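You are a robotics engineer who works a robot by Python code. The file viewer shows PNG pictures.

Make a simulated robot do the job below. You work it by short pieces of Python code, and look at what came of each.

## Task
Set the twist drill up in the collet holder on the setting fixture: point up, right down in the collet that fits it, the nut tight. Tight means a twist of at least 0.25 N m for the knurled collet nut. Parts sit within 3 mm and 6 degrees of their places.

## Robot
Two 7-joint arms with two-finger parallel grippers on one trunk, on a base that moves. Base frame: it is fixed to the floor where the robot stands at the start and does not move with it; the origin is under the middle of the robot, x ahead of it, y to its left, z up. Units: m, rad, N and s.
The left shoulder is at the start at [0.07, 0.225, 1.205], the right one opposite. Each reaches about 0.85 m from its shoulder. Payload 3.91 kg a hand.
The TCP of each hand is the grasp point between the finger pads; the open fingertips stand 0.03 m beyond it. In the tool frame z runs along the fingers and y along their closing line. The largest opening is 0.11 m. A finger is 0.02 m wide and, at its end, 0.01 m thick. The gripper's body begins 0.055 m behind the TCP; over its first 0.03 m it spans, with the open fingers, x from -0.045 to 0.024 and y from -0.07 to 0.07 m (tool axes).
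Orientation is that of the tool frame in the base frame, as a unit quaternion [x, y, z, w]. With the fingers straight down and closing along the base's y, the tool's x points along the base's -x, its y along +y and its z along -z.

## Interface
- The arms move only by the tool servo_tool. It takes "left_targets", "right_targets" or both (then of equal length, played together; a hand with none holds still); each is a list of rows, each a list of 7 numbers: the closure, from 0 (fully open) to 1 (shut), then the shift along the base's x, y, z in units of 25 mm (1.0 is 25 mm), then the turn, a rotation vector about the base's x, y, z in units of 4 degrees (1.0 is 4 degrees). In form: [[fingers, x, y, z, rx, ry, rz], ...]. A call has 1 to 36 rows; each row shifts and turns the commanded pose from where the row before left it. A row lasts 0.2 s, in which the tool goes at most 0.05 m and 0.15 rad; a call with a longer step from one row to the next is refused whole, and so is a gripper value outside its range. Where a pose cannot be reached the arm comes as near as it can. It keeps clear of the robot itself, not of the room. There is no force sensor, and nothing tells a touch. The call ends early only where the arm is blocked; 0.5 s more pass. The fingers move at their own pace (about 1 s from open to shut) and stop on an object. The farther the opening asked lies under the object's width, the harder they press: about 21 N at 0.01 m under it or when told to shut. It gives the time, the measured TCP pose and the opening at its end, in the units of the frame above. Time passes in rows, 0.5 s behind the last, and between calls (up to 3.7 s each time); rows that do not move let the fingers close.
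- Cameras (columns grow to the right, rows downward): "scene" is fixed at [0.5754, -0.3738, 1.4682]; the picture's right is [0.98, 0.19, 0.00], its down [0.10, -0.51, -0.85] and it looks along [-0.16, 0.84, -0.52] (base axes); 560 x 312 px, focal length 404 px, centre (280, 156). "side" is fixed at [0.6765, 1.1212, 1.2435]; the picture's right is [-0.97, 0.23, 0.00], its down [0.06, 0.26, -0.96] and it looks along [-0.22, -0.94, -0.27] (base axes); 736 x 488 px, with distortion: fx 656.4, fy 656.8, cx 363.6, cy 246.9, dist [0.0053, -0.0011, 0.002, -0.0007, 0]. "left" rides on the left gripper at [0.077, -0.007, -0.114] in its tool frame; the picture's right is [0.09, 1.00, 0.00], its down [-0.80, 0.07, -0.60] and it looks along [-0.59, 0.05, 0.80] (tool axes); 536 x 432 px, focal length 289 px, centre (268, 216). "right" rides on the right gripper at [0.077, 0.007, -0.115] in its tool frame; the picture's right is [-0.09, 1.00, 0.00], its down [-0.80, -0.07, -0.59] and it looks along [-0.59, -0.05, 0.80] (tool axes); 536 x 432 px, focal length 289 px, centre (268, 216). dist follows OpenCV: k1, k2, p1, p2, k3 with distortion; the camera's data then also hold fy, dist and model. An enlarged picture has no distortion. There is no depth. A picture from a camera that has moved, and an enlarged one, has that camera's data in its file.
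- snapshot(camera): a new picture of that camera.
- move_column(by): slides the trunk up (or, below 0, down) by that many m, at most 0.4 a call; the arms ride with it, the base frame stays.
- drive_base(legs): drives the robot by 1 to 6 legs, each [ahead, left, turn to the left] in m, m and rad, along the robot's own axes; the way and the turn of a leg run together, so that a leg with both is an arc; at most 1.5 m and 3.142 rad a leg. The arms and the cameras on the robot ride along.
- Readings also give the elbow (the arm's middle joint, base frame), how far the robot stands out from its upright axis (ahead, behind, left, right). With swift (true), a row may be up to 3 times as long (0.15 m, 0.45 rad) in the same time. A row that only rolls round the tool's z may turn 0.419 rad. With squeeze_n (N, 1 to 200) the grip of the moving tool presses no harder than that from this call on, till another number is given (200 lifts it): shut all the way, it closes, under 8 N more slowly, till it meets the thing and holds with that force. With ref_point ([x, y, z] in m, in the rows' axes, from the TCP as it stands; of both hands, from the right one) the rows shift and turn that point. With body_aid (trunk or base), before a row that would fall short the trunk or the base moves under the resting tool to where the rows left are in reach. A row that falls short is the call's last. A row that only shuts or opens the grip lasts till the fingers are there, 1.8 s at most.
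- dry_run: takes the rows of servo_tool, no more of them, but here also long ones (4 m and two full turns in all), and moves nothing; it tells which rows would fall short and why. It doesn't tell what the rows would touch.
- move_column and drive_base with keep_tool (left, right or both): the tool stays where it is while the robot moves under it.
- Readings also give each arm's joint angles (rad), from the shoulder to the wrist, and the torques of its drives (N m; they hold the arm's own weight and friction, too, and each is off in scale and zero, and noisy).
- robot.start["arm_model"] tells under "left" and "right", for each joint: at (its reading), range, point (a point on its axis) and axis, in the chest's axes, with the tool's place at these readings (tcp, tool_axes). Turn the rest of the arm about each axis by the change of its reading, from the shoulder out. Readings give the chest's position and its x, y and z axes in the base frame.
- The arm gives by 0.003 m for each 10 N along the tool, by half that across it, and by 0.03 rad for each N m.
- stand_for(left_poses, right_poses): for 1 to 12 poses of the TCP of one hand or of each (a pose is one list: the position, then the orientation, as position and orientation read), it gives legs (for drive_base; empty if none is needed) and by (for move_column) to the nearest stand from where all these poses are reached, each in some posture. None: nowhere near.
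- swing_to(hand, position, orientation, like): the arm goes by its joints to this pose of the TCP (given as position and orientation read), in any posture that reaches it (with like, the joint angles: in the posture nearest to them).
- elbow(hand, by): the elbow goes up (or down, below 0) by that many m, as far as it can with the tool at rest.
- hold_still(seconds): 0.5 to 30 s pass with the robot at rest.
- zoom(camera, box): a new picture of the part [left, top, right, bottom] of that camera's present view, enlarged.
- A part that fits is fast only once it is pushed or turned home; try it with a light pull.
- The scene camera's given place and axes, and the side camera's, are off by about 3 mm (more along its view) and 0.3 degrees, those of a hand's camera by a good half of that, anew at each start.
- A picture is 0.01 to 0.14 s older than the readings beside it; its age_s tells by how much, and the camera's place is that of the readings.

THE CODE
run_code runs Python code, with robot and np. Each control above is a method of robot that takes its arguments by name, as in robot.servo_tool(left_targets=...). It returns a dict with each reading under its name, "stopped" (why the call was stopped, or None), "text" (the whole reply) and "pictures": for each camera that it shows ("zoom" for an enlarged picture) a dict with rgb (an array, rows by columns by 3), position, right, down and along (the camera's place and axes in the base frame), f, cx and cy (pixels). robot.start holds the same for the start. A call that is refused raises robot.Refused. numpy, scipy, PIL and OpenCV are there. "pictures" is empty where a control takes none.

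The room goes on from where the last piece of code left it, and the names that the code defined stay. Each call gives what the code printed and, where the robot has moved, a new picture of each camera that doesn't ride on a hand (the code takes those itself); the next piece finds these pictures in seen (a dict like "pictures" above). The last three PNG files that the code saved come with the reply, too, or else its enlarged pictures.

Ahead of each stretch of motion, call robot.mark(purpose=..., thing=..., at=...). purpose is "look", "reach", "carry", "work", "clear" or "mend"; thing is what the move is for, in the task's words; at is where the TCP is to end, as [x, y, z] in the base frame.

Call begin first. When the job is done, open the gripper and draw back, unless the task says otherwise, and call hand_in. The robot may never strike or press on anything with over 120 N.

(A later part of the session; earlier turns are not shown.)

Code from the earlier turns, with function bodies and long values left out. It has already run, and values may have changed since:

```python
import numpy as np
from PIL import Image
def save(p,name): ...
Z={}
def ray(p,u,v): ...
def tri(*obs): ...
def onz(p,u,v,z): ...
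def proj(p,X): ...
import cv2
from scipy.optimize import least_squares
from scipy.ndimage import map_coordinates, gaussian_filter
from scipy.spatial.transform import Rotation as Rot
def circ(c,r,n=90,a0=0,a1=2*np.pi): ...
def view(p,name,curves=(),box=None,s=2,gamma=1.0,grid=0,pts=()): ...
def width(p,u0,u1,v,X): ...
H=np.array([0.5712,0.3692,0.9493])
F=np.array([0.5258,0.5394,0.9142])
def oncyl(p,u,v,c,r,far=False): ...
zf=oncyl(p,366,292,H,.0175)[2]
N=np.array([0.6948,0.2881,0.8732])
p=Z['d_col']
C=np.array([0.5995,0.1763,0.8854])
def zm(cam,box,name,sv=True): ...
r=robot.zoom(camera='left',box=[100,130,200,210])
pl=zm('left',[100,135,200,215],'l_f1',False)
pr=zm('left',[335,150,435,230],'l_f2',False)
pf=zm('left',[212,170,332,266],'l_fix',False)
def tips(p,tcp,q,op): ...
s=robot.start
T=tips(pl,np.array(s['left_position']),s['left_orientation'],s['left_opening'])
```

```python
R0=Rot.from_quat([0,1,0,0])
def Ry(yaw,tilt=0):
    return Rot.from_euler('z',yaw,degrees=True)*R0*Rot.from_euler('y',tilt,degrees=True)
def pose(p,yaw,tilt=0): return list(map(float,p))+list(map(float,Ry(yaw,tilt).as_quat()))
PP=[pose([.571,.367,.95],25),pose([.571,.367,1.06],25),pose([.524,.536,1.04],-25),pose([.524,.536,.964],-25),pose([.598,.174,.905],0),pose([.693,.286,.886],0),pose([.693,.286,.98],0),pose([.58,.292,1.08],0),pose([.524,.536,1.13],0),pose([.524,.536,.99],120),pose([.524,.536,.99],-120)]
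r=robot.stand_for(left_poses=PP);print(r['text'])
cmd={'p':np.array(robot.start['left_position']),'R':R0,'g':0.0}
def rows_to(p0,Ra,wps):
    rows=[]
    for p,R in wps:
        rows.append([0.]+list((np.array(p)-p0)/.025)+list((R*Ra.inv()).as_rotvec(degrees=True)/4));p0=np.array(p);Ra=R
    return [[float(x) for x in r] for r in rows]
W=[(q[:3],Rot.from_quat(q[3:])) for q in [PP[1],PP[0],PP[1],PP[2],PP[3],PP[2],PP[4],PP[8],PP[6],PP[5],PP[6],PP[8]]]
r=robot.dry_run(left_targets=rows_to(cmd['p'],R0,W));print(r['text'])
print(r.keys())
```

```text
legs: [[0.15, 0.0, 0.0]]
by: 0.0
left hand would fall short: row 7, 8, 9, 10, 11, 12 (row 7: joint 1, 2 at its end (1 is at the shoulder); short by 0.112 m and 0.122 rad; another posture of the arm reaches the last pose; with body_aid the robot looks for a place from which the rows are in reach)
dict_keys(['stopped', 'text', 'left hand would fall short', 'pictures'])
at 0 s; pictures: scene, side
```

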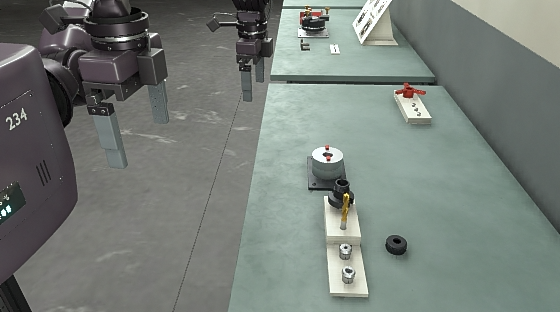

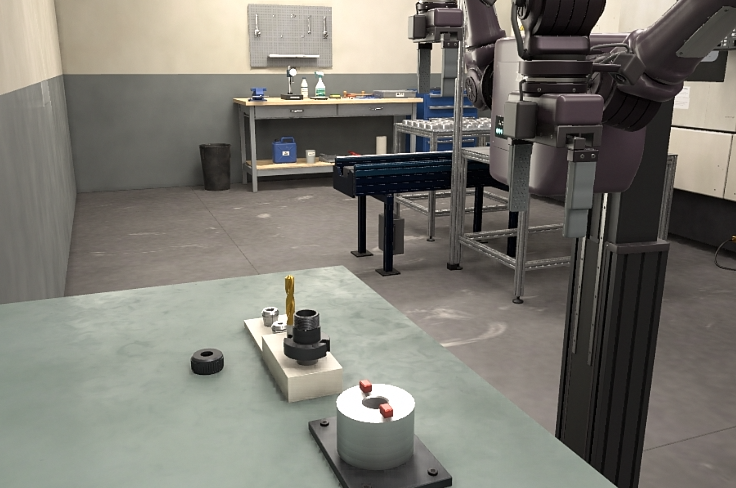

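```python
sc=robot.start['pictures']['scene']
print('table edge',onz(sc,229,310,.852),onz(sc,269,85,.852),onz(sc,441,86,.852))
AM=robot.start['arm_model']['left']
at=np.array(AM['at']);rng=np.array(AM['range']);PT=np.array(AM['point']);AX=np.array(AM['axis']);AX/=np.linalg.norm(AX,axis=1)[:,None]
Rt0=Rot.from_matrix(np.array(AM['tool_axes']).T).as_matrix();tcp0=np.array(AM['tcp'])
def rod(a,t):
    K=np.array([[0,-a[2],a[1]],[a[2],0,-a[0]],[-a[1],a[0],0]]);return np.eye(3)+np.sin(t)*K+(1-np.cos(t))*K@K
def fk(q,full=False):
    R=np.eye(3);t=np.zeros(3);P=[];A=[]
    for i in range(7):
        P.append(R@PT[i]+t);A.append(R@AX[i])
        Ri=rod(AX[i],q[i]-at[i]);t=t+R@(PT[i]-Ri@PT[i]);R=R@Ri
    p=R@tcp0+t
    if full: return p,R@Rt0,np.array(P),np.array(A)
    return p,R@Rt0
def ik(p,R,q0,chest,mg=0.0):
    def f(q):
        a,b=fk(q);return np.r_[(a+chest-p)*10,Rot.from_matrix(b@R.T).as_rotvec(),0.003*(q-q0)]
    s=least_squares(f,np.clip(q0,rng[:,0]+mg+1e-4,rng[:,1]-mg-1e-4),bounds=(rng[:,0]+mg,rng[:,1]-mg))
    return s.x,np.linalg.norm(s.fun[:6])
for ch in [(0,0,1.205),(0.1,0,1.205),(0.15,0,1.205),(0.1,-0.08,1.205),(0.1,0,1.1),(0,0,1.1),(0.15,0,1.3)]:
    print(ch);q=at.copy()
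    for P in PP[:9]:
        q,e=ik(np.array(P[:3]),Rot.from_quat(P[3:]).as_matrix(),q,np.array(ch),0.03)
        print('  ',np.round(P[:3],2),np.round(q,2),round(e,3),'elbow',np.round(fk(q,1)[2][3]+ch,2))
```

```text
table edge [0.3951 0.0727 0.852 ] [0.2347 1.1418 0.852 ] [0.9214 1.2644 0.852 ]
(0, 0, 1.205)
   [0.57 0.37 0.95] [-1.03  2.54  0.51  1.3  -0.97  0.61  2.65] 0.0 elbow [0.29 0.38 1.32]
   [0.57 0.37 1.06] [-0.9   2.54  0.65  1.2  -1.32  0.68  2.43] 0.0 elbow [0.28 0.38 1.35]
   [0.52 0.54 1.04] [-0.78  2.45  0.13  1.12 -1.02  0.88  1.37] 0.0 elbow [0.24 0.41 1.36]
   [0.52 0.54 0.96] [-0.92  2.37  0.2   1.14 -0.9   0.76  1.45] 0.0 elbow [0.25 0.43 1.32]
   [0.6  0.17 0.9 ] [-1.12  2.54  0.72  1.6  -0.63  0.26  2.62] 0.405 elbow [0.3  0.38 1.3 ]
   [0.69 0.29 0.89] [-1.12  2.54  0.47  1.37 -0.35  0.28  2.51] 0.651 elbow [0.3  0.39 1.3 ]
   [0.69 0.29 0.98] [-1.12  2.54  0.75  1.21 -0.75  0.43  2.33] 0.431 elbow [0.3  0.38 1.3 ]
   [0.58 0.29 1.08] [-0.97  2.54  0.95  1.25 -1.44  0.53  2.11] 0.056 elbow [0.28 0.38 1.34]
   [0.52 0.54 1.13] [-0.81  2.54  0.21  0.83 -1.44  1.    1.42] 0.0 elbow [0.26 0.39 1.36]
(0.1, 0, 1.205)
   [0.57 0.37 0.95] [-0.73  2.32  0.35  1.77 -0.95  0.43  2.75] 0.0 elbow [0.32 0.44 1.35]
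   [0.57 0.37 1.06] [-0.48  2.38  0.35  1.75 -1.14  0.63  2.67] 0.0 elbow [0.29 0.42 1.39]
   [0.52 0.54 1.04] [-0.33  2.41 -0.25  1.6  -0.84  0.77  1.5 ] 0.0 elbow [0.26 0.43 1.41]
   [0.52 0.54 0.96] [-0.47  2.3  -0.21  1.6  -0.75  0.62  1.55] 0.0 elbow [0.27 0.45 1.37]
   [0.6  0.17 0.9 ] [-1.12  2.54  0.82  1.78 -0.93  0.25  2.7 ] 0.105 elbow [0.4  0.38 1.31]
   [0.69 0.29 0.89] [-1.12  2.54  0.56  1.45 -0.69  0.39  2.46] 0.204 elbow [0.4  0.38 1.3 ]
   [0.69 0.29 0.98] [-1.12  2.54  0.87  1.29 -1.19  0.46  2.23] 0.068 elbow [0.4  0.38 1.31]
   [0.58 0.29 1.08] [-0.74  2.33  0.85  1.73 -1.44  0.52  2.32] 0.0 elbow [0.32 0.43 1.36]
   [0.52 0.54 1.13] [-0.28  2.29  0.08  1.39 -1.44  0.72  1.57] 0.0 elbow [0.24 0.45 1.39]
(0.15, 0, 1.205)
   [0.57 0.37 0.95] [-0.57  2.21  0.25  1.96 -1.    0.34  2.76] 0.0 elbow [0.33 0.46 1.35]
   [0.57 0.37 1.06] [-0.3   2.27  0.28  1.94 -1.2   0.57  2.7 ] 0.0 elbow [0.29 0.45 1.39]
   [0.52 0.54 1.04] [-0.11  2.37 -0.38  1.75 -0.9   0.69  1.45] 0.0 elbow [0.26 0.44 1.41]
   [0.52 0.54 0.96] [-0.23  2.24 -0.37  1.75 -0.82  0.53  1.48] 0.0 elbow [0.28 0.46 1.38]
   [0.6  0.17 0.9 ] [-1.11  2.54  0.85  1.91 -1.03  0.21  2.79] 0.0 elbow [0.45 0.38 1.31]
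   [0.69 0.29 0.89] [-1.12  2.54  0.61  1.51 -0.86  0.4   2.45] 0.031 elbow [0.45 0.38 1.3 ]
   [0.69 0.29 0.98] [-0.94  2.54  0.65  1.53 -1.07  0.53  2.39] 0.0 elbow [0.43 0.38 1.34]
   [0.58 0.29 1.08] [-0.51  2.27  0.67  1.96 -1.35  0.56  2.43] 0.0 elbow [0.33 0.44 1.38]
   [0.52 0.54 1.13] [-0.02  2.26 -0.11  1.58 -1.44  0.69  1.59] 0.0 elbow [0.24 0.46 1.39]
(0.1, -0.08, 1.205)
   [0.57 0.37 0.95] [-0.7   2.24  0.25  1.62 -0.98  0.47  2.52] 0.0 elbow [0.3  0.37 1.34]
   [0.57 0.37 1.06] [-0.47  2.33  0.22  1.59 -1.18  0.66  2.43] 0.0 elbow [0.28 0.36 1.38]
   [0.52 0.54 1.04] [-0.47  2.38 -0.33  1.32 -0.78  0.9   1.35] 0.0 elbow [0.28 0.35 1.39]
   [0.52 0.54 0.96] [-0.6   2.28 -0.26  1.33 -0.7   0.76  1.4 ] 0.0 elbow [0.29 0.37 1.35]
   [0.6  0.17 0.9 ] [-1.01  2.54  0.59  1.73 -0.88  0.36  2.59] 0.0 elbow [0.39 0.3  1.33]
   [0.69 0.29 0.89] [-1.12  2.54  0.43  1.3  -0.67  0.52  2.34] 0.123 elbow [0.4  0.31 1.3 ]
   [0.69 0.29 0.98] [-1.12  2.54  0.74  1.11 -1.22  0.58  2.02] 0.004 elbow [0.4 0.3 1.3]
   [0.58 0.29 1.08] [-0.63  2.26  0.66  1.63 -1.44  0.53  2.09] 0.0 elbow [0.3  0.37 1.36]
   [0.52 0.54 1.13] [-0.49  2.32 -0.    1.02 -1.44  0.87  1.28] 0.0 elbow [0.28 0.36 1.38]
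(0.1, 0, 1.1)
   [0.57 0.37 0.95] [-0.49  2.38  0.35  1.75 -1.13  0.62  2.68] 0.0 elbow [0.29 0.42 1.29]
   [0.57 0.37 1.06] [-0.34  2.53  0.33  1.61 -1.3   0.88  2.51] 0.0 elbow [0.27 0.39 1.33]
   [0.52 0.54 1.04] [-0.24  2.54 -0.22  1.47 -1.05  0.98  1.33] 0.0 elbow [0.24 0.4  1.33]
   [0.52 0.54 0.96] [-0.29  2.4  -0.2   1.56 -0.97  0.79  1.42] 0.0 elbow [0.25 0.43 1.31]
   [0.6  0.17 0.9 ] [-1.08  2.54  1.1   1.7  -1.35  0.38  2.61] 0.0 elbow [0.4  0.38 1.22]
   [0.69 0.29 0.89] [-1.12  2.54  0.91  1.27 -1.24  0.46  2.2 ] 0.062 elbow [0.4  0.38 1.2 ]
   [0.69 0.29 0.98] [-1.    2.54  1.    1.22 -1.44  0.5   2.11] 0.097 elbow [0.39 0.38 1.23]
   [0.58 0.29 1.08] [-0.44  2.54  0.63  1.61 -1.44  0.84  2.2 ] 0.024 elbow [0.29 0.38 1.32]
   [0.52 0.54 1.13] [-0.21  2.54 -0.07  1.26 -1.44  1.01  1.45] 0.085 elbow [0.24 0.39 1.34]
(0, 0, 1.1)
   [0.57 0.37 0.95] [-0.9   2.54  0.64  1.21 -1.29  0.68  2.45] 0.0 elbow [0.28 0.38 1.25]
   [0.57 0.37 1.06] [-0.71  2.54  0.67  1.17 -1.44  0.73  2.35] 0.121 elbow [0.24 0.38 1.28]
   [0.52 0.54 1.04] [-0.77  2.54  0.2   0.84 -1.44  0.99  0.99] 0.025 elbow [0.25 0.39 1.27]
   [0.52 0.54 0.96] [-0.83  2.41  0.32  0.98 -1.31  0.82  1.15] 0.0 elbow [0.25 0.42 1.24]
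   [0.6  0.17 0.9 ] [-1.12  2.54  1.06  1.48 -1.11  0.35  2.48] 0.257 elbow [0.3  0.38 1.2 ]
   [0.69 0.29 0.89] [-1.12  2.54  0.79  1.19 -0.8   0.43  2.3 ] 0.42 elbow [0.3  0.38 1.2 ]
   [0.69 0.29 0.98] [-1.12  2.54  1.1   1.05 -1.18  0.37  2.08] 0.404 elbow [0.3  0.38 1.21]
   [0.58 0.29 1.08] [-0.73  2.54  0.87  1.26 -1.44  0.66  2.1 ] 0.201 elbow [0.25 0.38 1.28]
   [0.52 0.54 1.13] [-0.55  2.54  0.2   0.9  -1.44  0.95  1.45] 0.204 elbow [0.21 0.39 1.3 ]
(0.15, 0, 1.3)
   [0.57 0.37 0.95] [-0.89  2.22  0.29  1.87 -0.8   0.19  2.77] 0.0 elbow [0.37 0.46 1.4 ]
   [0.57 0.37 1.06] [-0.53  2.2   0.26  1.96 -1.04  0.37  2.75] 0.0 elbow [0.32 0.46 1.45]
   [0.52 0.54 1.04] [-0.32  2.29 -0.41  1.76 -0.67  0.53  1.55] 0.0 elbow [0.29 0.45 1.48]
   [0.52 0.54 0.96] [-0.56  2.18 -0.3   1.69 -0.59  0.41  1.56] 0.0 elbow [0.32 0.47 1.43]
   [0.6  0.17 0.9 ] [-1.12  2.54  0.48  1.95 -0.47  0.05  2.76] 0.294 elbow [0.45 0.39 1.4 ]
   [0.69 0.29 0.89] [-1.12  2.54  0.28  1.66 -0.29  0.17  2.59] 0.399 elbow [0.45 0.39 1.39]
   [0.69 0.29 0.98] [-1.12  2.54  0.6   1.51 -0.86  0.4   2.45] 0.033 elbow [0.45 0.38 1.4 ]
   [0.58 0.29 1.08] [-0.68  2.26  0.56  2.01 -1.13  0.37  2.51] 0.0 elbow [0.36 0.45 1.45]
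   [0.52 0.54 1.13] [-0.07  2.23 -0.29  1.72 -1.1   0.59  1.79] 0.0 elbow [0.25 0.46 1.48]
at 0 s; pictures: none, as the robot has not moved
```

```python
p=Z['right0']
for z in(0.15,0.25,0.35):print('base front',onz(p,232,15,z),onz(p,270,11,z),onz(p,200,1,z),onz(p,287,1,z))
print('foot',onz(p,240,82,0),'bar',onz(p,248,91,.15),onz(p,530,22,.15),onz(Z['left0'],85,72,.15),onz(Z['left0'],460,48,.15))
PQ=[([.571,.367,.95],0),([.571,.367,1.06],0),([.524,.536,1.04],-50),([.524,.536,.964],-50),([.598,.174,.905],-10),([.598,.174,1.0],-10),([.693,.286,.886],0),([.693,.286,1.0],0),([.58,.292,1.08],0),([.524,.536,1.13],0)]
def ikm(p,R,q0,ch,hd):
    Rb=Rot.from_euler('z',hd).as_matrix()
    pl=Rb.T@(np.array(p)-ch);Rl=Rb.T@R
    def f(q):
        a,b=fk(q);m=np.minimum(q-rng[:,0],rng[:,1]-q)[:6]
        return np.r_[(a-pl)*30,3*Rot.from_matrix(b@Rl.T).as_rotvec(),0.03*np.exp(-m*4)]
    s=least_squares(f,q0);q=s.x
    return q,np.minimum(q-rng[:,0],rng[:,1]-q)[:6].min()
for st in [(.15,0,0,1.205),(.15,-.08,0,1.205),(.12,0,-.3,1.205),(.12,0,-.3,1.16),(.1,0.05,-.5,1.205),(.1,0,-.5,1.18),(.15,0,-.2,1.205),(.14,.05,-.4,1.205)]:
    q=at.copy();out=[]
    for P,yw in PQ:
        q,m=ikm(P,Ry(yw).as_matrix(),q,np.array([st[0],st[1],st[3]]),st[2]);out.append((round(m,2),round(q[6],1)))
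    print(st,[(float(a),float(b)) for a,b in out])
```

```text
base front [ 0.2475 -0.0595  0.15  ] [0.2478 0.0695 0.15  ] [ 0.2005 -0.1586  0.15  ] [0.2259 0.1277 0.15  ]
base front [ 0.2456 -0.049   0.25  ] [0.2459 0.0691 0.25  ] [ 0.2026 -0.1399  0.25  ] [0.2258 0.1224 0.25  ]
base front [ 0.2437 -0.0386  0.35  ] [0.244  0.0687 0.35  ] [ 0.2047 -0.1211  0.35  ] [0.2258 0.1171 0.35  ]
foot [ 0.4871 -0.0792  0.    ] bar [ 0.4926 -0.0369  0.15  ] [0.3569 0.9534 0.15  ] [ 0.5037 -0.0949  0.15  ] [0.3238 1.139  0.15  ]
(0.15, 0, 0, 1.205) [(0.39, 2.3), (0.27, 2.3), (0.32, 0.9), (0.44, 1.0), (0.02, 2.6), (0.07, 2.6), (0.01, 2.4), (0.07, 2.3), (0.2, 2.5), (0.17, 1.7)]
(0.15, -0.08, 0, 1.205) [(0.42, 2.1), (0.28, 2.0), (0.33, 0.7), (0.45, 0.8), (0.17, 2.4), (0.21, 2.4), (0.06, 2.3), (0.14, 2.1), (0.23, 2.2), (0.18, 1.5)]
(0.12, 0, -0.3, 1.205) [(0.45, 2.2), (0.27, 2.2), (0.26, 0.8), (0.38, 0.9), (0.21, 2.5), (0.1, 2.6), (0.22, 2.2), (0.04, 2.2), (-0.31, 2.3), (-0.67, 1.3)]
(0.12, 0, -0.3, 1.16) [(0.38, 2.2), (0.2, 2.1), (0.19, 0.8), (0.31, 0.8), (0.16, 2.5), (0.06, 2.5), (0.15, 2.2), (-0.02, 2.2), (-0.31, 2.3), (-0.67, 1.3)]
(0.1, 0.05, -0.5, 1.205) [(0.4, 2.3), (0.21, 2.3), (0.14, 0.8), (0.24, 0.9), (0.14, 2.6), (-0.02, 2.6), (0.14, 2.3), (-0.11, 2.3), (0.23, 2.5), (0.02, 1.6)]
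(0.1, 0, -0.5, 1.18) [(0.33, 2.1), (0.15, 2.1), (0.14, 0.7), (0.23, 0.7), (0.38, 2.6), (0.35, 2.6), (0.52, 2.3), (0.35, 2.3), (0.17, 2.3), (0.03, 1.4)]
(0.15, 0, -0.2, 1.205) [(0.43, 2.3), (0.29, 2.2), (0.27, 0.8), (0.4, 0.9), (0.26, 2.6), (0.18, 2.6), (0.25, 2.3), (0.1, 2.3), (-0.18, 2.4), (-0.63, 1.4)]
(0.14, 0.05, -0.4, 1.205) [(0.3, 2.4), (0.23, 2.3), (0.14, 0.8), (0.25, 0.9), (0.2, 2.7), (0.08, 2.7), (0.18, 2.4), (-0.04, 2.4), (-0.48, 2.5), (-0.8, 1.3)]
at 0 s; pictures: none, as the robot has not moved
```

```python
route=[([.571,.367,1.05],0),([.571,.367,.95],0),([.571,.367,1.05],0),([.524,.536,1.04],-50),([.524,.536,.964],-50),([.524,.536,1.04],-50),([.598,.174,1.03],-10),([.598,.174,.90],-10),([.598,.174,1.04],-10),([.524,.536,1.04],-10),([.524,.536,.99],-10),([.524,.536,1.05],-10),([.693,.286,1.0],0),([.693,.286,.88],0),([.693,.286,1.04],0),([.524,.536,1.04],0),([.58,.292,1.04],0),([.58,.292,.97],0),([.58,.292,1.10],0),([.524,.536,1.12],0),([.524,.536,1.0],0),([.524,.536,1.14],0)]
def test(st,route=route):
    Rb=Rot.from_euler('z',st[2]);W=[]
    for P,yw in route:
        W.append((Rb.inv().apply(np.array(P)-[st[0],st[1],st[3]]),Rb.inv()*Ry(yw)))
    return robot.dry_run(left_targets=rows_to(np.array(robot.start['left_position']),R0,W))['text']
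for st in [(.15,0,0,0),(.17,0,0,0),(.17,-.06,0,0),(.15,0,-.2,0),(.15,0,-.3,0),(.16,-.04,-.2,0),(.12,0,-.3,0),(.14,0,-.4,0)]:
    print(st,test(st))
```

```text
(0.15, 0, 0, 0) every row is in reach
(0.17, 0, 0, 0) every row is in reach
(0.17, -0.06, 0, 0) every row is in reach
(0.15, 0, -0.2, 0) every row is in reach
(0.15, 0, -0.3, 0) every row is in reach
(0.16, -0.04, -0.2, 0) every row is in reach
(0.12, 0, -0.3, 0) every row is in reach
(0.14, 0, -0.4, 0) every row is in reach
at 0 s; pictures: scene, side
```

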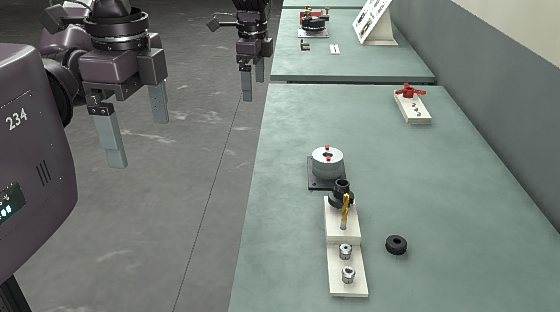

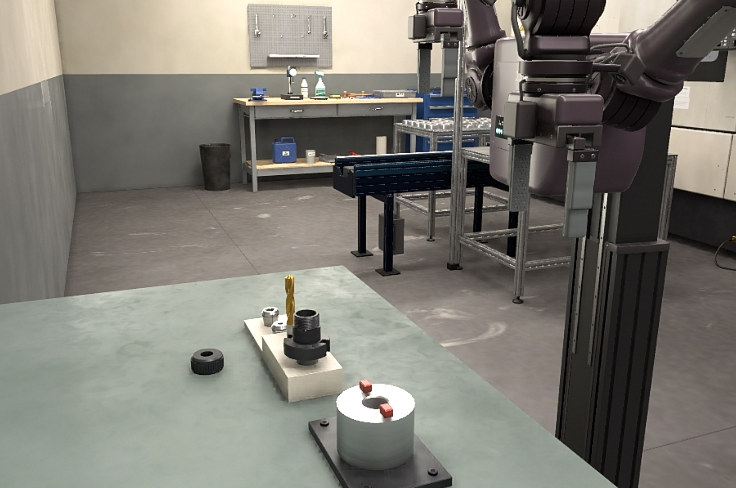

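```python
robot.mark(purpose='reach',thing='collet holder',at=[0.57,0.367,0.95])
r=robot.drive_base(legs=[[0.15,0.0,-0.2]]);print(r['text'])
last=r
p=robot.snapshot(camera='left')['pictures']['left'];Z['L1']=p;save(p,'L1.png')
print({a:b for a,b in p.items() if a!='rgb'})
```

```text
time_s: 2.1
left_position: [0.5818, 0.4216, 1.1148]
left_orientation: [0.098, 0.995, -0.001, -0.002]
left_opening: 0.1099
left_joint angles: [0.248, 2.218, -0.236, 1.817, -1.464, 0.62, 1.691]
left_joint torques: [7.12, 11.86, 6.1, -4.01, -0.02, -0.05, 0.19]
left_elbow: [0.2871, 0.4344, 1.3805]
right_position: [0.4578, -0.0184, 1.2245]
right_orientation: [0.099, 0.995, -0.002, -0.001]
right_opening: 0.1101
right_joint angles: [2.92, 0.115, -1.946, 1.859, -0.771, 1.21, -2.697]
right_joint torques: [7.1, 6.87, 2.91, -7.18, -0.13, 0.0, 0.04]
right_elbow: [0.2405, -0.2779, 1.4976]
trunk travel left (down, up): [-0.7, 0.24]
robot x, y, heading: [0.1485, -0.016, -0.198]
stands out: [0.385, 0.265, 0.583, 0.306]
chest position: [0.1531, -0.0128, 1.2056]
chest axes: [[0.9805, -0.1964, -0.0028], [0.1964, 0.9805, -0.0022], [0.0032, 0.0017, 1.0]]
{'position': array([0.5046, 0.4301, 1.2297]), 'right': array([ 0.1091,  0.994 , -0.0028]), 'down': array([ 0.802 , -0.0863,  0.5911]), 'along': array([ 0.5873, -0.0667, -0.8066]), 'f': 288.9, 'cx': 268.0, 'cy': 216.0, 'age_s': 0.018}
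at 2 s; pictures: scene, side, L1.png
```

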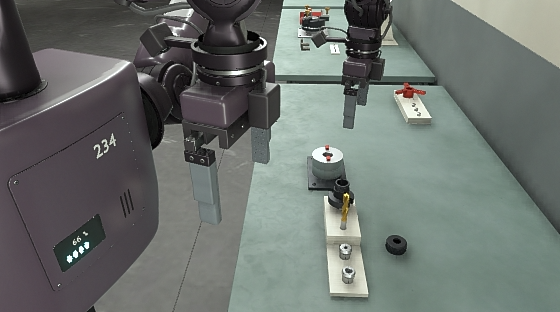

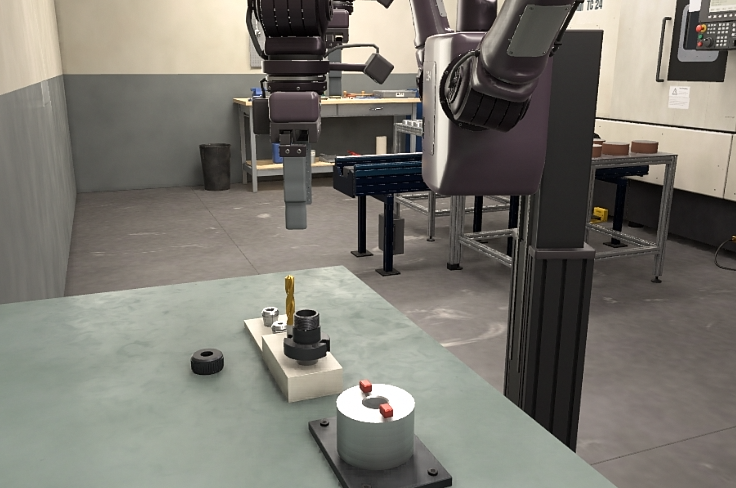

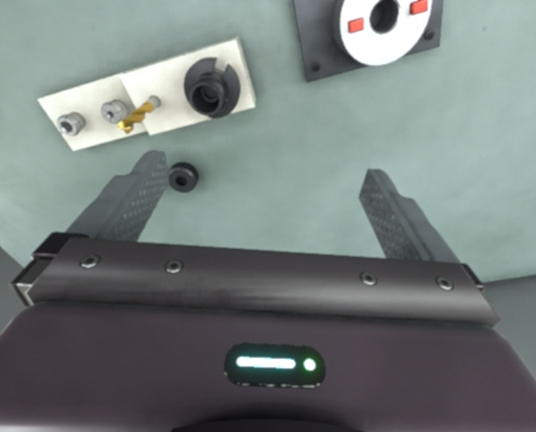

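```python
def zat(cam,X,name,w=None,base=None):
    b=base if base is not None else (robot.snapshot(camera=cam)['pictures'][cam])
    Hh,Ww=b['rgb'].shape[:2]
    if w is None:w=int(np.ceil(Ww/6))
    h=int(w*Hh/Ww)
    u,v=proj(b,X)
    l=int(np.clip(u-w/2,0,Ww-w));t=int(np.clip(v-h/2,0,Hh-h))
    p=robot.zoom(camera=cam,box=[l,t,l+w,t+h])['pictures']['zoom']
    p['cam']=cam;p['tcp']=np.array(last['left_position']);p['q']=np.array(last['left_orientation']);p['open']=last['left_opening']
    Z[name]=p;return p
D=np.array([0.5817,0.294,0.9763]);C2=np.array([0.5904,0.2356,0.8855])
b=Z['L1']
zat('left',H-[0,0,.02],'L1_h',base=b);zat('left',F,'L1_f',w=120,base=b);zat('left',N,'L1_n',base=b);zat('left',(C+C2)/2,'L1_c',base=b);zat('left',D-[0,0,.045],'L1_d',base=b)
view(Z['L1_h'],'a.png',[circ(H,.0128,40),circ(H-[0,0,.033],.029)],s=2,gamma=.5,grid=40)
view(Z['L1_f'],'b.png',[circ(F,.04),circ(F,.014,40)],s=2,grid=40)
im=np.vstack([np.hstack([view(Z['L1_n'],None,[circ(N,.0085,30)],s=1,gamma=.6),view(Z['L1_c'],None,[circ(C,.007,30),circ(C2,.004,20)],s=1)]),np.hstack([view(Z['L1_d'],None,[D[None]],s=1),view(Z['L1_h'],None,s=1,gamma=.35)])]);Image.fromarray(im).save('c.png')
```

```text
at 2 s; pictures: a.png, b.png, c.png
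```

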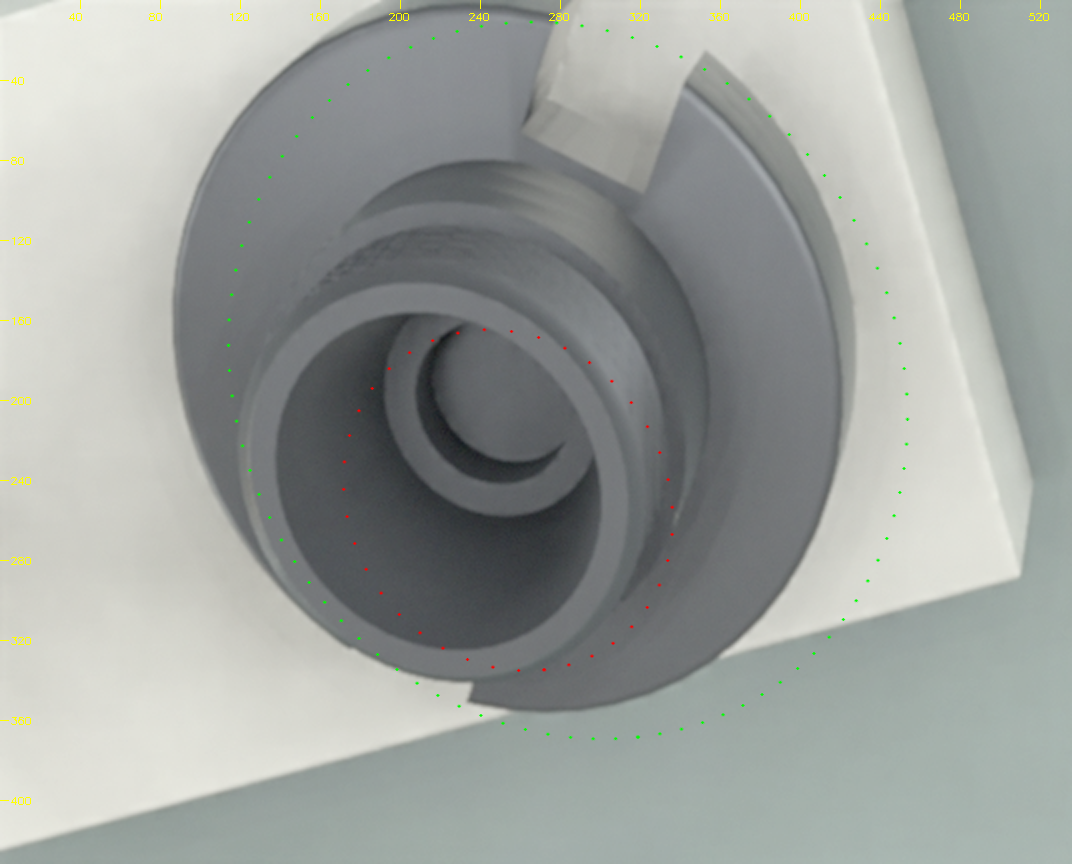

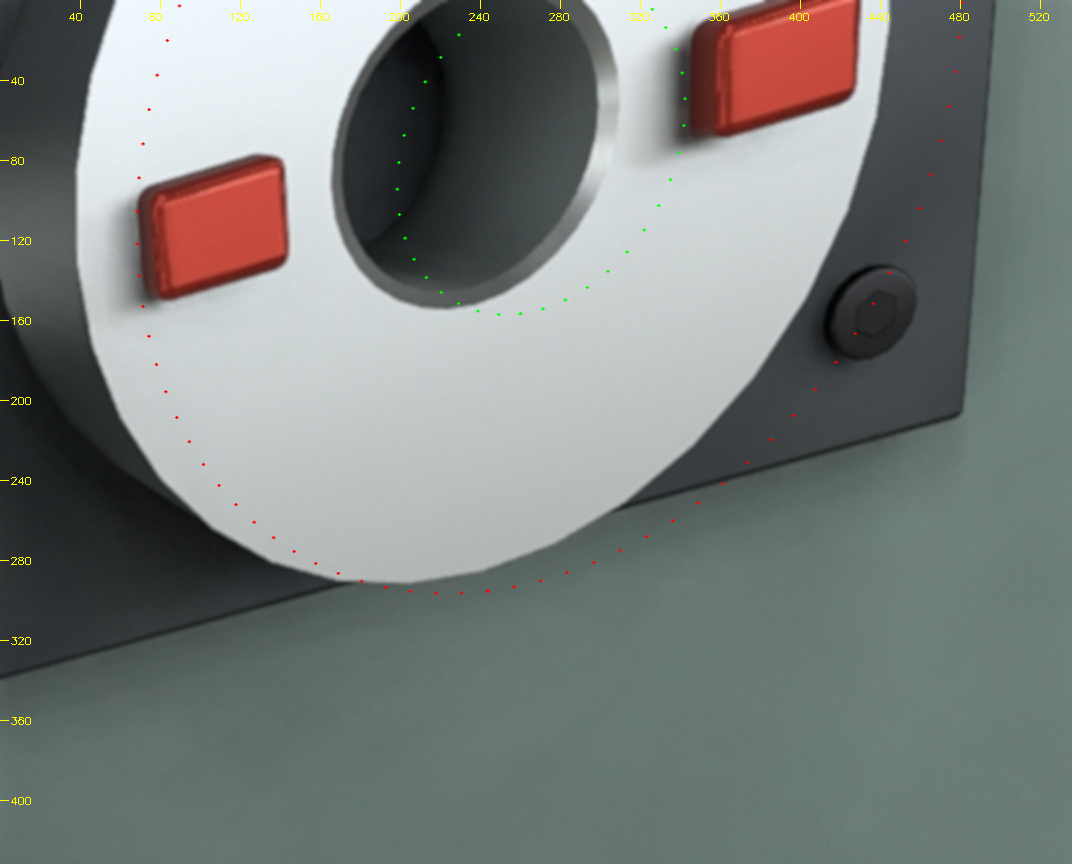

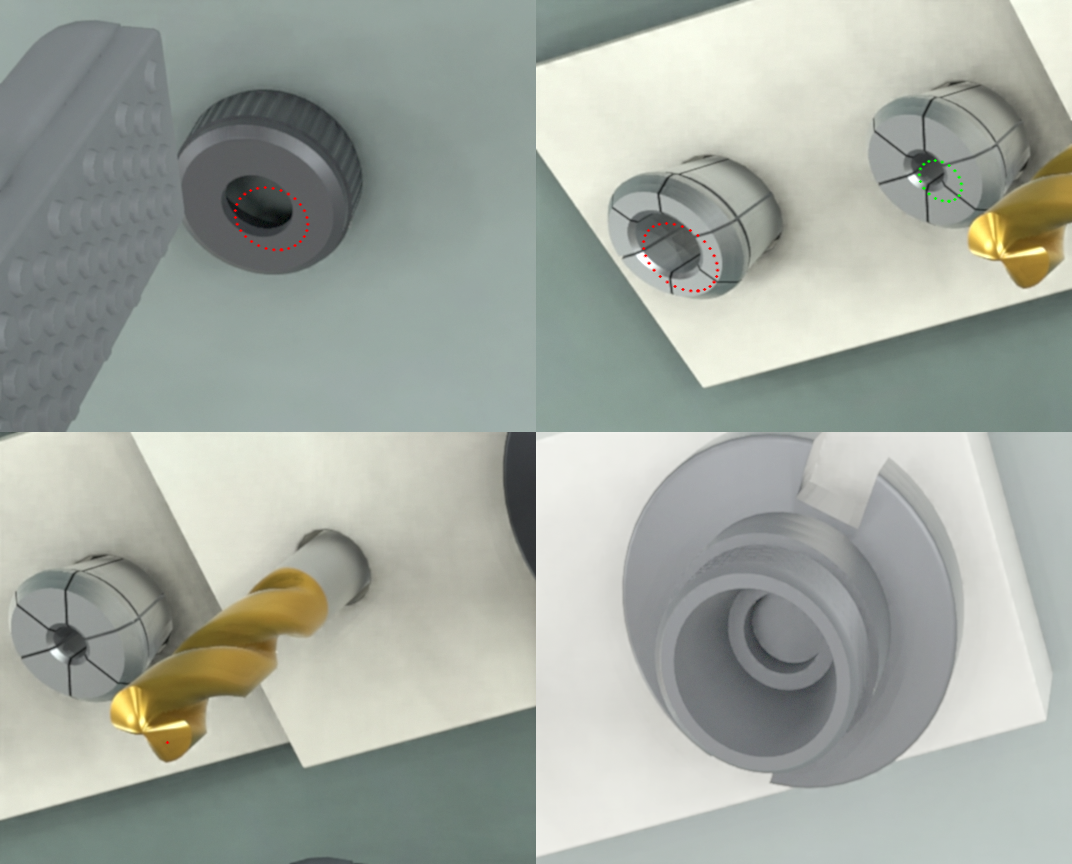

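```python
def edgepts(p,c,r,arcs=None,w=4,n=120,sign=0,sig=1.0,thr=0.3,Rm=None):
    g=gaussian_filter(p['rgb'].astype(float).mean(2),sig)
    t=np.linspace(0,2*np.pi,n,endpoint=False)
    e=np.c_[np.cos(t),np.sin(t),0*t]
    if Rm is not None:e=e@Rm.T
    q=proj(p,np.array(c)+r*e);q2=proj(p,np.array(c)+r*1.001*e)
    tg=np.roll(q,-1,0)-np.roll(q,1,0);nr=np.c_[tg[:,1],-tg[:,0]];nr/=np.linalg.norm(nr,axis=1)[:,None]
    nr*=np.sign(((q2-q)*nr).sum(1))[:,None]
    qc=proj(p,np.array(c));ang=np.degrees(np.arctan2(-(q-qc)[:,1],(q-qc)[:,0]))%360
    out=[];S=np.arange(-w,w+.01,.25);st=[]
    for i in range(n):
        if arcs and not any(((ang[i]-a)%360)<=((b-a)%360 or 360) for a,b in arcs):continue
        xy=q[i]+S[:,None]*nr[i]
        if xy.min()<2 or xy[:,0].max()>g.shape[1]-2 or xy[:,1].max()>g.shape[0]-2:continue
        v=map_coordinates(g,[xy[:,1]-.5,xy[:,0]-.5],order=3,prefilter=False);d=np.gradient(v,S)
        d=np.abs(d) if sign==0 else d*sign
        k=np.argmax(d)
        if k==0 or k==len(S)-1 or d[k]<thr:continue
        den=d[k-1]-2*d[k]+d[k+1];o=0.5*(d[k-1]-d[k+1])/den if den else 0
        out.append(q[i]+(S[k]+o*.25)*nr[i])
    return np.array(out)
def cres(p,E,c,r,Rm=None):
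    Rm=np.eye(3) if Rm is None else Rm
    d=p['along']+np.outer((E[:,0]-p['cx'])/p['f'],p['right'])+np.outer((E[:,1]-p['cy'])/p['f'],p['down'])
    n=Rm[:,2];t=((c-p['position'])@n)/(d@n);X=p['position']+d*t[:,None]-c
    rr=np.linalg.norm(X,axis=1);u=X/rr[:,None];Y=c+u*r
    q=proj(p,Y);tg=proj(p,Y+np.cross(n,u)*1e-5)-q;nr=np.c_[tg[:,1],-tg[:,0]];nr/=np.linalg.norm(nr,axis=1)[:,None]
    return ((E-q)*nr).sum(1)
def fitc(p,c,r,arcs=None,ws=(6,3,2),sign=0,mode='z',uv=None,**k):
    c=np.array(c,float)
    if uv is not None:c=onz(p,uv[0],uv[1],c[2])
    for w in ws:
        E=edgepts(p,c,r,arcs,w,sign=sign,**k)
        if mode=='z':
            s=least_squares(lambda x:cres(p,E,np.array([x[0],x[1],c[2]]),x[2]),[c[0],c[1],r],loss='soft_l1',f_scale=.4,x_scale=1e-3);c=np.array([s.x[0],s.x[1],c[2]]);r=s.x[2]
        elif mode=='xy':
            s=least_squares(lambda x:cres(p,E,np.array([x[0],x[1],c[2]]),r),c[:2],loss='soft_l1',f_scale=.4,x_scale=1e-3);c=np.array([s.x[0],s.x[1],c[2]])
        else:
            s=least_squares(lambda x:cres(p,E,x,r),c,loss='soft_l1',f_scale=.4,x_scale=1e-3);c=s.x
    return dict(c=c,r=r,E=E,rms=float(np.median(np.abs(s.fun))),uv=proj(p,c),p=p)
def sheet(fits,name,cols=4,size=300,gamma=.6):
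    ims=[]
    for f in fits:
        p=f['p'];q=proj(p,circ(f['c'],f['r']));m=(q.max(0)+q.min(0))/2;h=(q.max(0)-q.min(0)).max()*.68+4;s=size/(2*h)
        M=np.array([[s,0,-(m[0]-h-.5)*s-.5],[0,s,-(m[1]-h-.5)*s-.5]])
        im=cv2.warpAffine(((p['rgb']/255.)**gamma*255).astype(np.uint8),M,(size,size),flags=cv2.INTER_CUBIC)
        for a in q[::2]:
            a=(a-(m-h))*s-.5;cv2.circle(im,(int(a[0]*16),int(a[1]*16)),12,(255,0,0),-1,cv2.LINE_AA,4)
        ims.append(im)
    while len(ims)%cols:ims.append(np.zeros_like(ims[0]))
    Image.fromarray(np.vstack([np.hstack(ims[i:i+cols]) for i in range(0,len(ims),cols)])).save(name)
Z['l_fix']['cam']='left'
OB=[]
def ob(pt,pic,rest,c,r,**k):
    f=fitc(Z[pic],c,r,**k);f.update(pt=pt,pic=pic,rest=rest);OB.append(f);print(pt,pic,f['c'],round(f['r'],5),round(f['rms'],2),len(f['E']));return f
ob('F','s_fix','scene',F,.04,ws=(4,2));ob('F','d_fix','side',F,.04,ws=(4,2));ob('F','l_fix','L0',F,.04,uv=(267,281),arcs=[(330,210)]);ob('F','L1_f','L1',F,.04,uv=(238,72))
ob('H','s_hold','scene',H,.0128,ws=(3,2),sign=1);ob('H','d_hold','side',H,.0128,ws=(3,2),sign=1);ob('H','L1_h','L1',H,.0128,uv=(219,239),sign=1)
ob('N','s_col','scene',N,.0085,ws=(3,2),sign=1);ob('N','d_col','side',N,.0085,ws=(3,2),sign=1);ob('N','L1_n','L1',N,.0085,uv=(257,201),ws=(4,2),sign=1)
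ob('C','s_col','scene',C,.007,ws=(2,1.5),sign=1);ob('C','d_hold','side',C,.007,uv=(152,85.5),ws=(2,1.5),sign=1);ob('C','L1_c','L1',C,.007,uv=(129,244),ws=(4,2))
sheet(OB,'a.png')
```

```text
F s_fix [0.5255 0.5399 0.9142] 0.04032 0.17 115
F d_fix [0.5262 0.5396 0.9142] 0.03967 0.2 116
F l_fix [0.5221 0.5351 0.9142] 0.03948 0.15 85
F L1_f [0.5245 0.5327 0.9142] 0.03955 0.27 71
H s_hold [0.5714 0.3694 0.9493] 0.01281 0.04 120
H d_hold [0.5706 0.3677 0.9493] 0.0127 0.06 120
H L1_h [0.5692 0.3641 0.9493] 0.01262 0.06 120
N s_col [0.6963 0.2883 0.8732] 0.00845 0.04 120
N d_col [0.6939 0.2892 0.8732] 0.00838 0.04 120
N L1_n [0.6911 0.2857 0.8732] 0.00831 0.08 117
C s_col [0.6004 0.1757 0.8854] 0.00718 0.07 107
C d_hold [0.5985 0.1761 0.8854] 0.00712 0.09 106
C L1_c [0.5968 0.1744 0.8854] 0.00704 0.24 116
at 2 s; pictures: a.png
```

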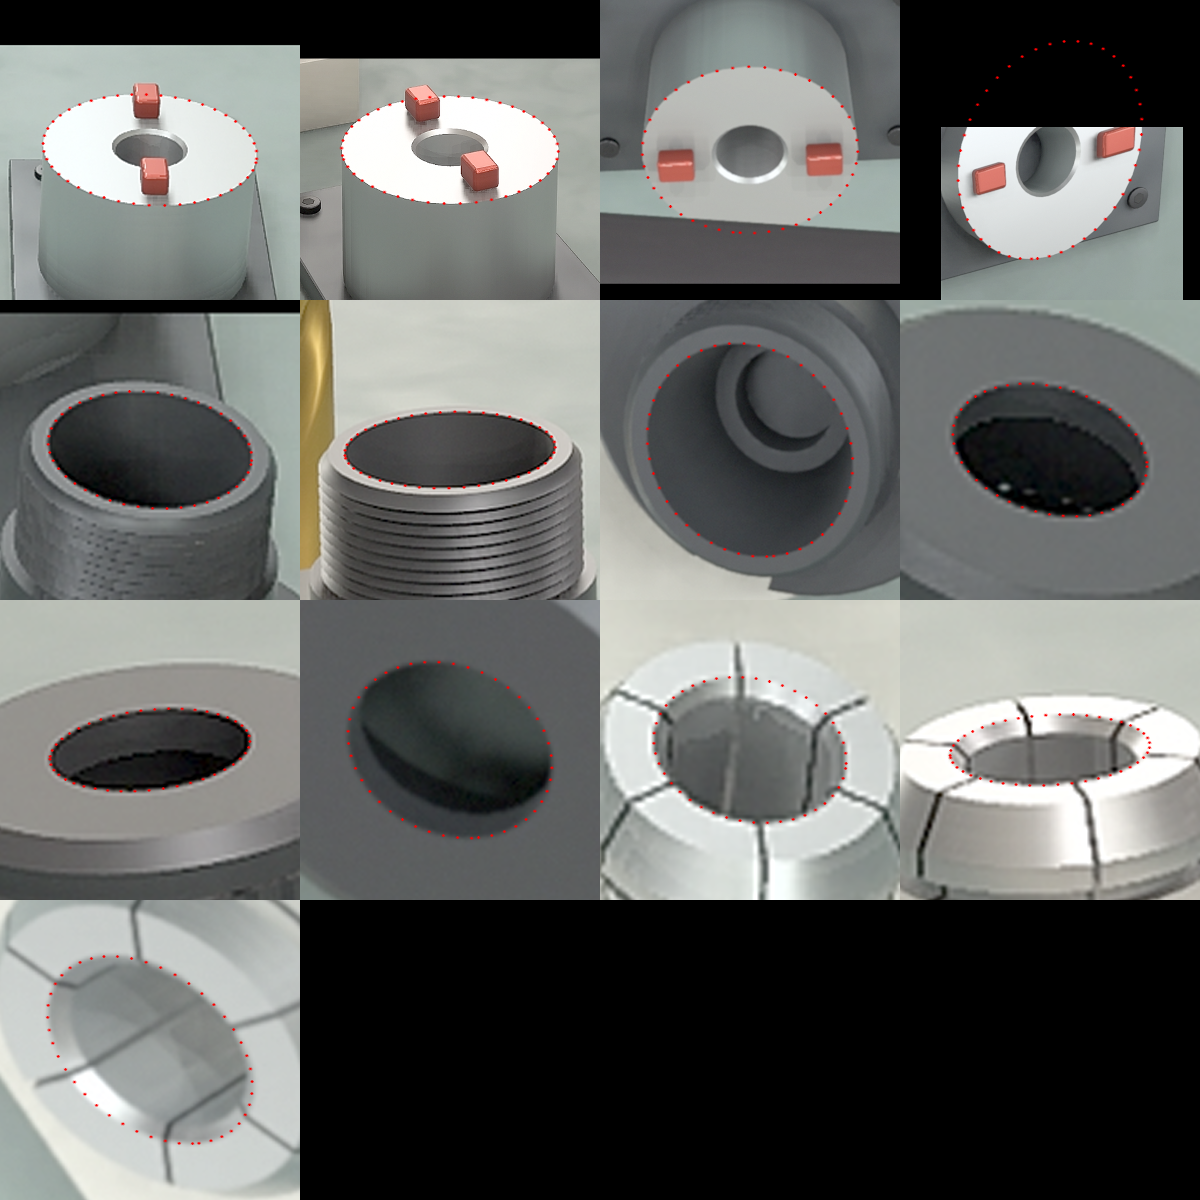

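```python
def camR(p):return np.c_[p['right'],p['down'],p['along']]
for p,rd in[(Z['left0'],robot.start),(Z['L1'],last)]:
    R=Rot.from_quat(rd['left_orientation']).as_matrix()
    print(R.T@(p['position']-np.array(rd['left_position'])),'\n',R.T@camR(p), rd['left_orientation'])
pR=robot.snapshot(camera='right')['pictures']['right']
for p,rd in[(Z['right0'],robot.start),(pR,last)]:
    R=Rot.from_quat(rd['right_orientation']).as_matrix()
    print(R.T@(p['position']-np.array(rd['right_position'])),'\n',R.T@camR(p))
for rd in(robot.start,last):
    a,b=fk(np.array(rd['left_joint angles']));Cx=np.array(rd['chest axes']).T
    print(Cx@a+rd['chest position'],rd['left_position'],Rot.from_matrix(Cx@b).as_quat())
save(pR,'a.png')
```

```text
[ 0.0782 -0.0056 -0.1139] 
 [[ 0.0878 -0.8018 -0.5911]
 [ 0.9961  0.0694  0.0539]
 [-0.0022 -0.5935  0.8048]] [0.0, 1.0, -0.001, 0.0]
[ 0.0778 -0.007  -0.1146] 
 [[ 0.0869 -0.8012 -0.5921]
 [ 0.9962  0.0704  0.0511]
 [ 0.0008 -0.5943  0.8042]] [0.098, 0.995, -0.001, -0.002]
[ 0.0778  0.0073 -0.1142] 
 [[-0.0882 -0.8015 -0.5915]
 [ 0.9961 -0.0711 -0.0524]
 [ 0.     -0.5938  0.8046]]
[ 0.0785  0.0058 -0.1151] 
 [[-0.0871 -0.8018 -0.5911]
 [ 0.9962 -0.0705 -0.0512]
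 [-0.0006 -0.5933  0.805 ]]
[0.3368 0.5103 1.1172] [0.3396, 0.5124, 1.1155] [0.0002 1.     0.0004 0.0001]
[0.5795 0.4193 1.1181] [0.5818, 0.4216, 1.1148] [ 0.0987  0.9951 -0.     -0.0001]
at 2 s; pictures: a.png
```

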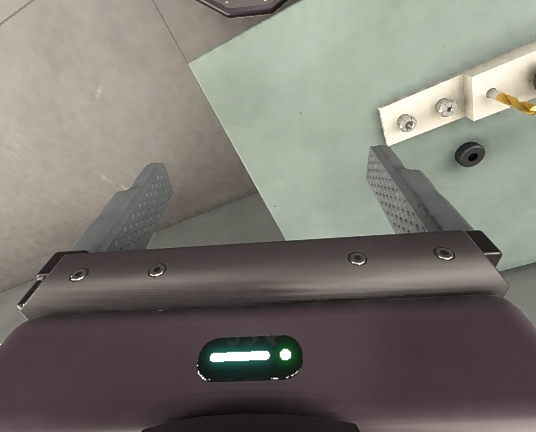

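```python
from scipy.linalg import polar
Rm0=polar(np.array([[0.088,-0.8017,-0.5913],[0.9961,0.0708,0.0523],[0,-0.5936,0.8048]]))[0];tm0=np.array([0.0776,-0.007,-0.1145])
def linepts(p,a,b,w=5,n=20,sig=1.2):
    g=gaussian_filter(p['rgb'].astype(float).mean(2),sig);a=np.array(a,float);b=np.array(b,float);d=(b-a)/np.linalg.norm(b-a);nr=np.array([d[1],-d[0]]);S=np.arange(-w,w+.01,.1);out=[]
    for t in np.linspace(0,1,n):
        q=a+(b-a)*t;xy=q+S[:,None]*nr
        v=np.abs(np.gradient(map_coordinates(g,[xy[:,1]-.5,xy[:,0]-.5],order=3,prefilter=False)))
        out.append(xy[np.argmax(v)])
    return np.array(out)
def dirs(p,E):
    E=np.atleast_2d(E);d=np.c_[(E[:,0]-p['cx'])/p['f'],(E[:,1]-p['cy'])/p['f'],np.ones(len(E))];return d/np.linalg.norm(d,axis=1)[:,None]
FE=[]
op=0.11
for p,s,segs in[(Z['l_f1'],-1,[((350,110),(367,240)),((318,88),(338,90)),((362,272),(280,425))]),(Z['l_f2'],1,[((170,118),(131,240)),((186,101),(205,103)),((135,278),(200,420))])]:
    FE.append((dirs(p,linepts(p,*segs[0],n=8)),np.array([0,s*op/2,.03]),np.array([1.,0,0]),np.array([0,s,-1.])))
    FE.append((dirs(p,linepts(p,*segs[1],n=4)),np.array([.01,s*op/2,.03]),np.array([0,1.,0]),np.array([-1,0,-1.])))
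    FE.append((dirs(p,linepts(p,*segs[2],n=8)),np.array([-.01,s*op/2,.03]),np.array([0,0,1.]),np.array([1,s,0.])))
def fres(m,rho):
    R=Rm0@Rot.from_rotvec(m[3:]).as_matrix();t=tm0+Rm0@m[:3];out=[]
    for d,P,ax,ins in FE:
        d=d@R.T;n=np.cross(d,ax);n/=np.linalg.norm(n,axis=1)[:,None];n*=np.sign(n@ins)[:,None]
        out.append((n@(P+ins*rho-t)-rho)/np.sqrt(len(d)))
    return np.concatenate(out)
def corr(p,e):
    R=camR(p);R=polar(R)[0];q=dict(p);q['position']=p['position']+R@e[:3];R=R@Rot.from_rotvec(e[3:]).as_matrix();q['right'],q['down'],q['along']=R.T;return q
def pt(name,pic,rest,uv,sg=1.0): OB.append(dict(pt=name,pic=pic,rest=rest,uv=np.array(uv,float),p=Z[pic],sg=sg))
pt('D','s_hold','scene',(302.5,112.5));pt('D','d_col','side',(542,23));pt('D','L1_d','L1',(142,297),2)
pt('K1','s2','scene',(290,262));pt('K1','d_col','side',(341,222));pt('K1','L1_c','L1',(168,387))
pt('K2','s2','scene',(266,82));pt('K2','d_col','side',(420,290));pt('K2','L1_d','L1',(304,336))
X0={'F':F,'H':H,'N':N,'C':C,'D':D,'K1':np.array([0.6384,0.1487,0.861]),'K2':np.array([0.6197,0.2742,0.8856])}
RAD={'F':.04,'H':.0127,'N':.0084,'C':.0071}
def bundle(pn=0.0003,rn=0.0007,verbose=True):
    global SOL
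    names=[n for n in X0 if any(o['pt']==n for o in OB)];rests=sorted({o['rest'] for o in OB}-{'scene','side'});rn_=[n for n in RAD if any(o['pt']==n and 'r' in o for o in OB)]
    def unpack(x):
        S={'scene':x[:6],'side':x[6:12],'m':x[12:18],'rho':x[18]};k=19
        for r in rests:S[r]=x[k:k+6];k+=6
        for n in names:S[n]=x[k:k+3];k+=3
        for n in rn_:S['r'+n]=x[k];k+=1
        return S
    def f(x,vb=False):
        S=unpack(x);out=[S['scene']/np.r_[.003,.003,.006,[.0052]*3],S['side']/np.r_[.003,.003,.006,[.0052]*3],S['m']/np.r_[.0015,.0015,.003,[.003]*3],[(S['rho']-.0006)/.0004],fres(S['m'],S['rho'])/.00012]
        for r in rests:out.append(S[r]/np.r_[[pn]*3,[rn]*3]/(3 if r=='L0' else 1))
        for o in OB:
            e=S[o['rest']] if o['rest'] in('scene','side') else S['m']+S[o['rest']]
            q=corr(o['p'],e);X=S[o['pt']];res=(proj(q,X)-o['uv'])/o.get('sg',0.5);out.append(res);rr=0
            if 'r' in o:
                rho=o['r']/np.linalg.norm(o['c']-o['p']['position'])*np.linalg.norm(X-q['position']);px=o['r']*o['p']['f']/np.linalg.norm(o['c']-o['p']['position'])
                rr=(rho/S['r'+o['pt']]-1)/np.hypot(.002,.35/px);out.append([rr])
            if vb:print('  ',o['pt'],o['pic'],np.round(res,1),round(float(rr),1))
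        return np.concatenate(out)
    x0=np.r_[np.zeros(18),.0006,np.zeros(6*len(rests)),np.concatenate([X0[n] for n in names]),[RAD[n] for n in rn_]]
    s=least_squares(f,x0,x_scale=1e-3,loss='soft_l1',f_scale=2);SOL=unpack(s.x);sd=unpack(np.sqrt(np.diag(np.linalg.inv(s.jac.T@s.jac))))
    if verbose:
        f(s.x,True)
    for k in SOL:print(k,np.round(np.array(SOL[k])*1000,2),'+-',np.round(np.array(sd[k])*1000,2))
    print('finger res mm',np.round(np.abs(fres(SOL['m'],SOL['rho'])).max()*1000,3),'cost',s.cost)
bundle()
```

```text
F s_fix [ 0.1 -0.1] 0.3
   F d_fix [-0.1  0. ] -0.2
   F l_fix [-0.1 -0.1] -0.4
   F L1_f [ 0.  -0.1] 0.3
   H s_hold [0.3 0. ] -0.3
   H d_hold [ 0. -0.] 0.1
   H L1_h [-0.  -0.1] 0.1
   N s_col [-0.4 -0. ] -0.0
   N d_col [0.  0.2] 0.1
   N L1_n [-0.1  0.3] -0.1
   C s_col [-0.2  0.2] 0.1
   C d_hold [-0.2 -0.3] 0.2
   C L1_c [ 0.2 -0.2] -0.2
   D s_hold [-0.8 -0.1] 0.0
   D d_col [0.1 0.3] 0.0
   D L1_d [-0.   0.8] 0.0
   K1 s2 [ 0.4 -0.4] 0.0
   K1 d_col [0.2 0.4] 0.0
   K1 L1_c [-0.2  0.1] 0.0
   K2 s2 [1.8 0.4] 0.0
   K2 d_col [ 0.3 -0.3] 0.0
   K2 L1_d [ 0.1 -0.3] 0.0
scene [-1.85  2.61  5.13 -2.69  0.61  4.22] +- [1.74 2.31 3.62 2.18 1.85 2.51]
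side [-0.26  1.31  0.58 -0.3   0.41 -3.37] +- [1.21 1.74 2.96 2.02 1.6  2.42]
m [ 0.84 -0.52 -0.12 -0.38  0.51 -1.29] +- [0.36 0.36 0.37 2.19 2.01 1.09]
rho 1.01 +- 0.26
L0 [-0.79 -0.31 -0.17  0.68 -1.76  0.09] +- [0.78 0.77 0.82 1.82 1.86 2.1 ]
L1 [ 0.09  0.06 -0.01 -0.14  0.17 -0.02] +- [0.3  0.3  0.29 0.69 0.69 0.68]
F [524.42 534.95 910.01] +- [0.58 0.64 1.35]
H [569.78 364.42 946.12] +- [0.59 0.52 1.22]
N [693.37 285.13 868.94] +- [1.05 0.87 1.56]
C [597.81 173.02 882.06] +- [0.83 1.23 1.54]
D [580.54 290.   972.64] +- [0.64 0.78 1.17]
K1 [636.76 146.62 857.57] +- [0.98 1.39 1.69]
K2 [618.6  270.66 882.02] +- [0.84 0.9  1.52]
rF 40.01 +- 0.17
rH 12.75 +- 0.07
rN 8.41 +- 0.07
rC 7.13 +- 0.07
finger res mm 0.037 cost 7.046595548859928
at 2 s; pictures: none, as the robot has not moved
```

```python
def cc(p,rest=None):
    if isinstance(p,str):p=Z[p]
    if rest in('scene','side'):return corr(p,SOL[rest])
    return corr(p,SOL['m']+(SOL[rest] if rest in SOL else 0))
def on_axis(p,uv,A):
    o,d=ray(p,*uv);t=((A[:2]-o[:2])@d[:2])/(d[:2]@d[:2]);X=o+t*d;return X
H1=SOL['H'];F1=SOL['F']
p=cc('L1_h','L1');fs=[]
for uv,r,arcs,z in[((246,203),.0095,[(150,320)],.912),((246,201),.007,[(150,310)],.912),((253,190),.007,[(160,310)],.90)]:
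    f=fitc(p,[H1[0],H1[1],z],r,uv=uv,arcs=arcs,ws=(5,3,2));fs.append(f);X=on_axis(p,f['uv'],H1);print(f['r'],X,X-H1)
f=fitc(p,H1-[0,0,.0333],.029,arcs=[(100,200),(290,350)],ws=(4,2));fs.append(f);print(f['c']-H1,f['r'])
sheet(fs,'a.png')
zf=H1[2]-.0332
for nm,pp,uv in [('d',cc('d_hold','side'),[(238,253),(258,233),(485,286),(504,267),(445,280),(463,261)]),('s',cc('s_hold','scene'),[(201,97),(217.5,84),(323,158.5),(340.5,144)])]:
    P=np.array([onz(pp,u,v,zf) for u,v in uv]);m0=(P[0]+P[1])/2;m1=(P[2]+P[3])/2
    print(nm,np.degrees(np.arctan2(*(m1-m0)[1::-1])),np.linalg.norm(P[0]-P[1]),np.linalg.norm(P[2]-P[3]))
P=np.array([onz(p,u,v,zf) for u,v in[(343,42),(322,97)]]);print(P-H1,np.degrees(np.arctan2(*(P[0]-P[1])[1::-1])))
def redblobs(p):
    im=p['rgb'].astype(int);m=((im[...,0]-im[...,1])>50).astype(np.uint8);n,l,st,ce=cv2.connectedComponentsWithStats(m);return [ce[i]+.5 for i in range(1,n) if st[i,4]>100]
for pic,rest in[('l_fix','L0'),('d_fix','side'),('s_fix','scene')]:
    q=cc(pic,rest);P=np.array([onz(q,*c,F1[2]+.0045) for c in redblobs(q)]);print(pic,P-F1,np.degrees(np.arctan2(*(P[0]-P[1])[1::-1]))%180)
q=cc('L1_f','L1');P=np.array([onz(q,u,v,F1[2]+.009) for u,v in[(80,96),(141,78),(144,131),(80,149)]]);print(P-F1)
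```

```text
0.009367538893318043 [0.5698 0.3644 0.9201] [-0.    -0.    -0.026]
0.006700499922945799 [0.5698 0.3644 0.92  ] [-0.     -0.     -0.0261]
0.006983544005406667 [0.5698 0.3645 0.9116] [ 0.      0.     -0.0345]
[-0.0004  0.0003 -0.0333] 0.028800965737122167
d 148.8627579098125 0.011120293118378978 0.010351799909795975
s -31.60355764610869 0.010969005038393298 0.01158038715595217
[[-0.0213  0.0199 -0.0332]
 [-0.0135  0.0148 -0.0332]] 146.79508902046177
l_fix [[-0.0034  0.0271  0.0045]
 [ 0.0044 -0.027   0.0045]] 98.24539543980714
d_fix [[ 0.0029 -0.0285  0.0045]
 [-0.0051  0.0257  0.0045]] 98.3548320545262
s_fix [[-0.004   0.0282  0.0045]
 [ 0.0039 -0.0259  0.0045]] 98.36966160187683
[[ 0.0001 -0.0335  0.009 ]
 [-0.0016 -0.0217  0.009 ]
 [ 0.0074 -0.0203  0.009 ]
 [ 0.0091 -0.033   0.009 ]]
at 2 s; pictures: a.png
```

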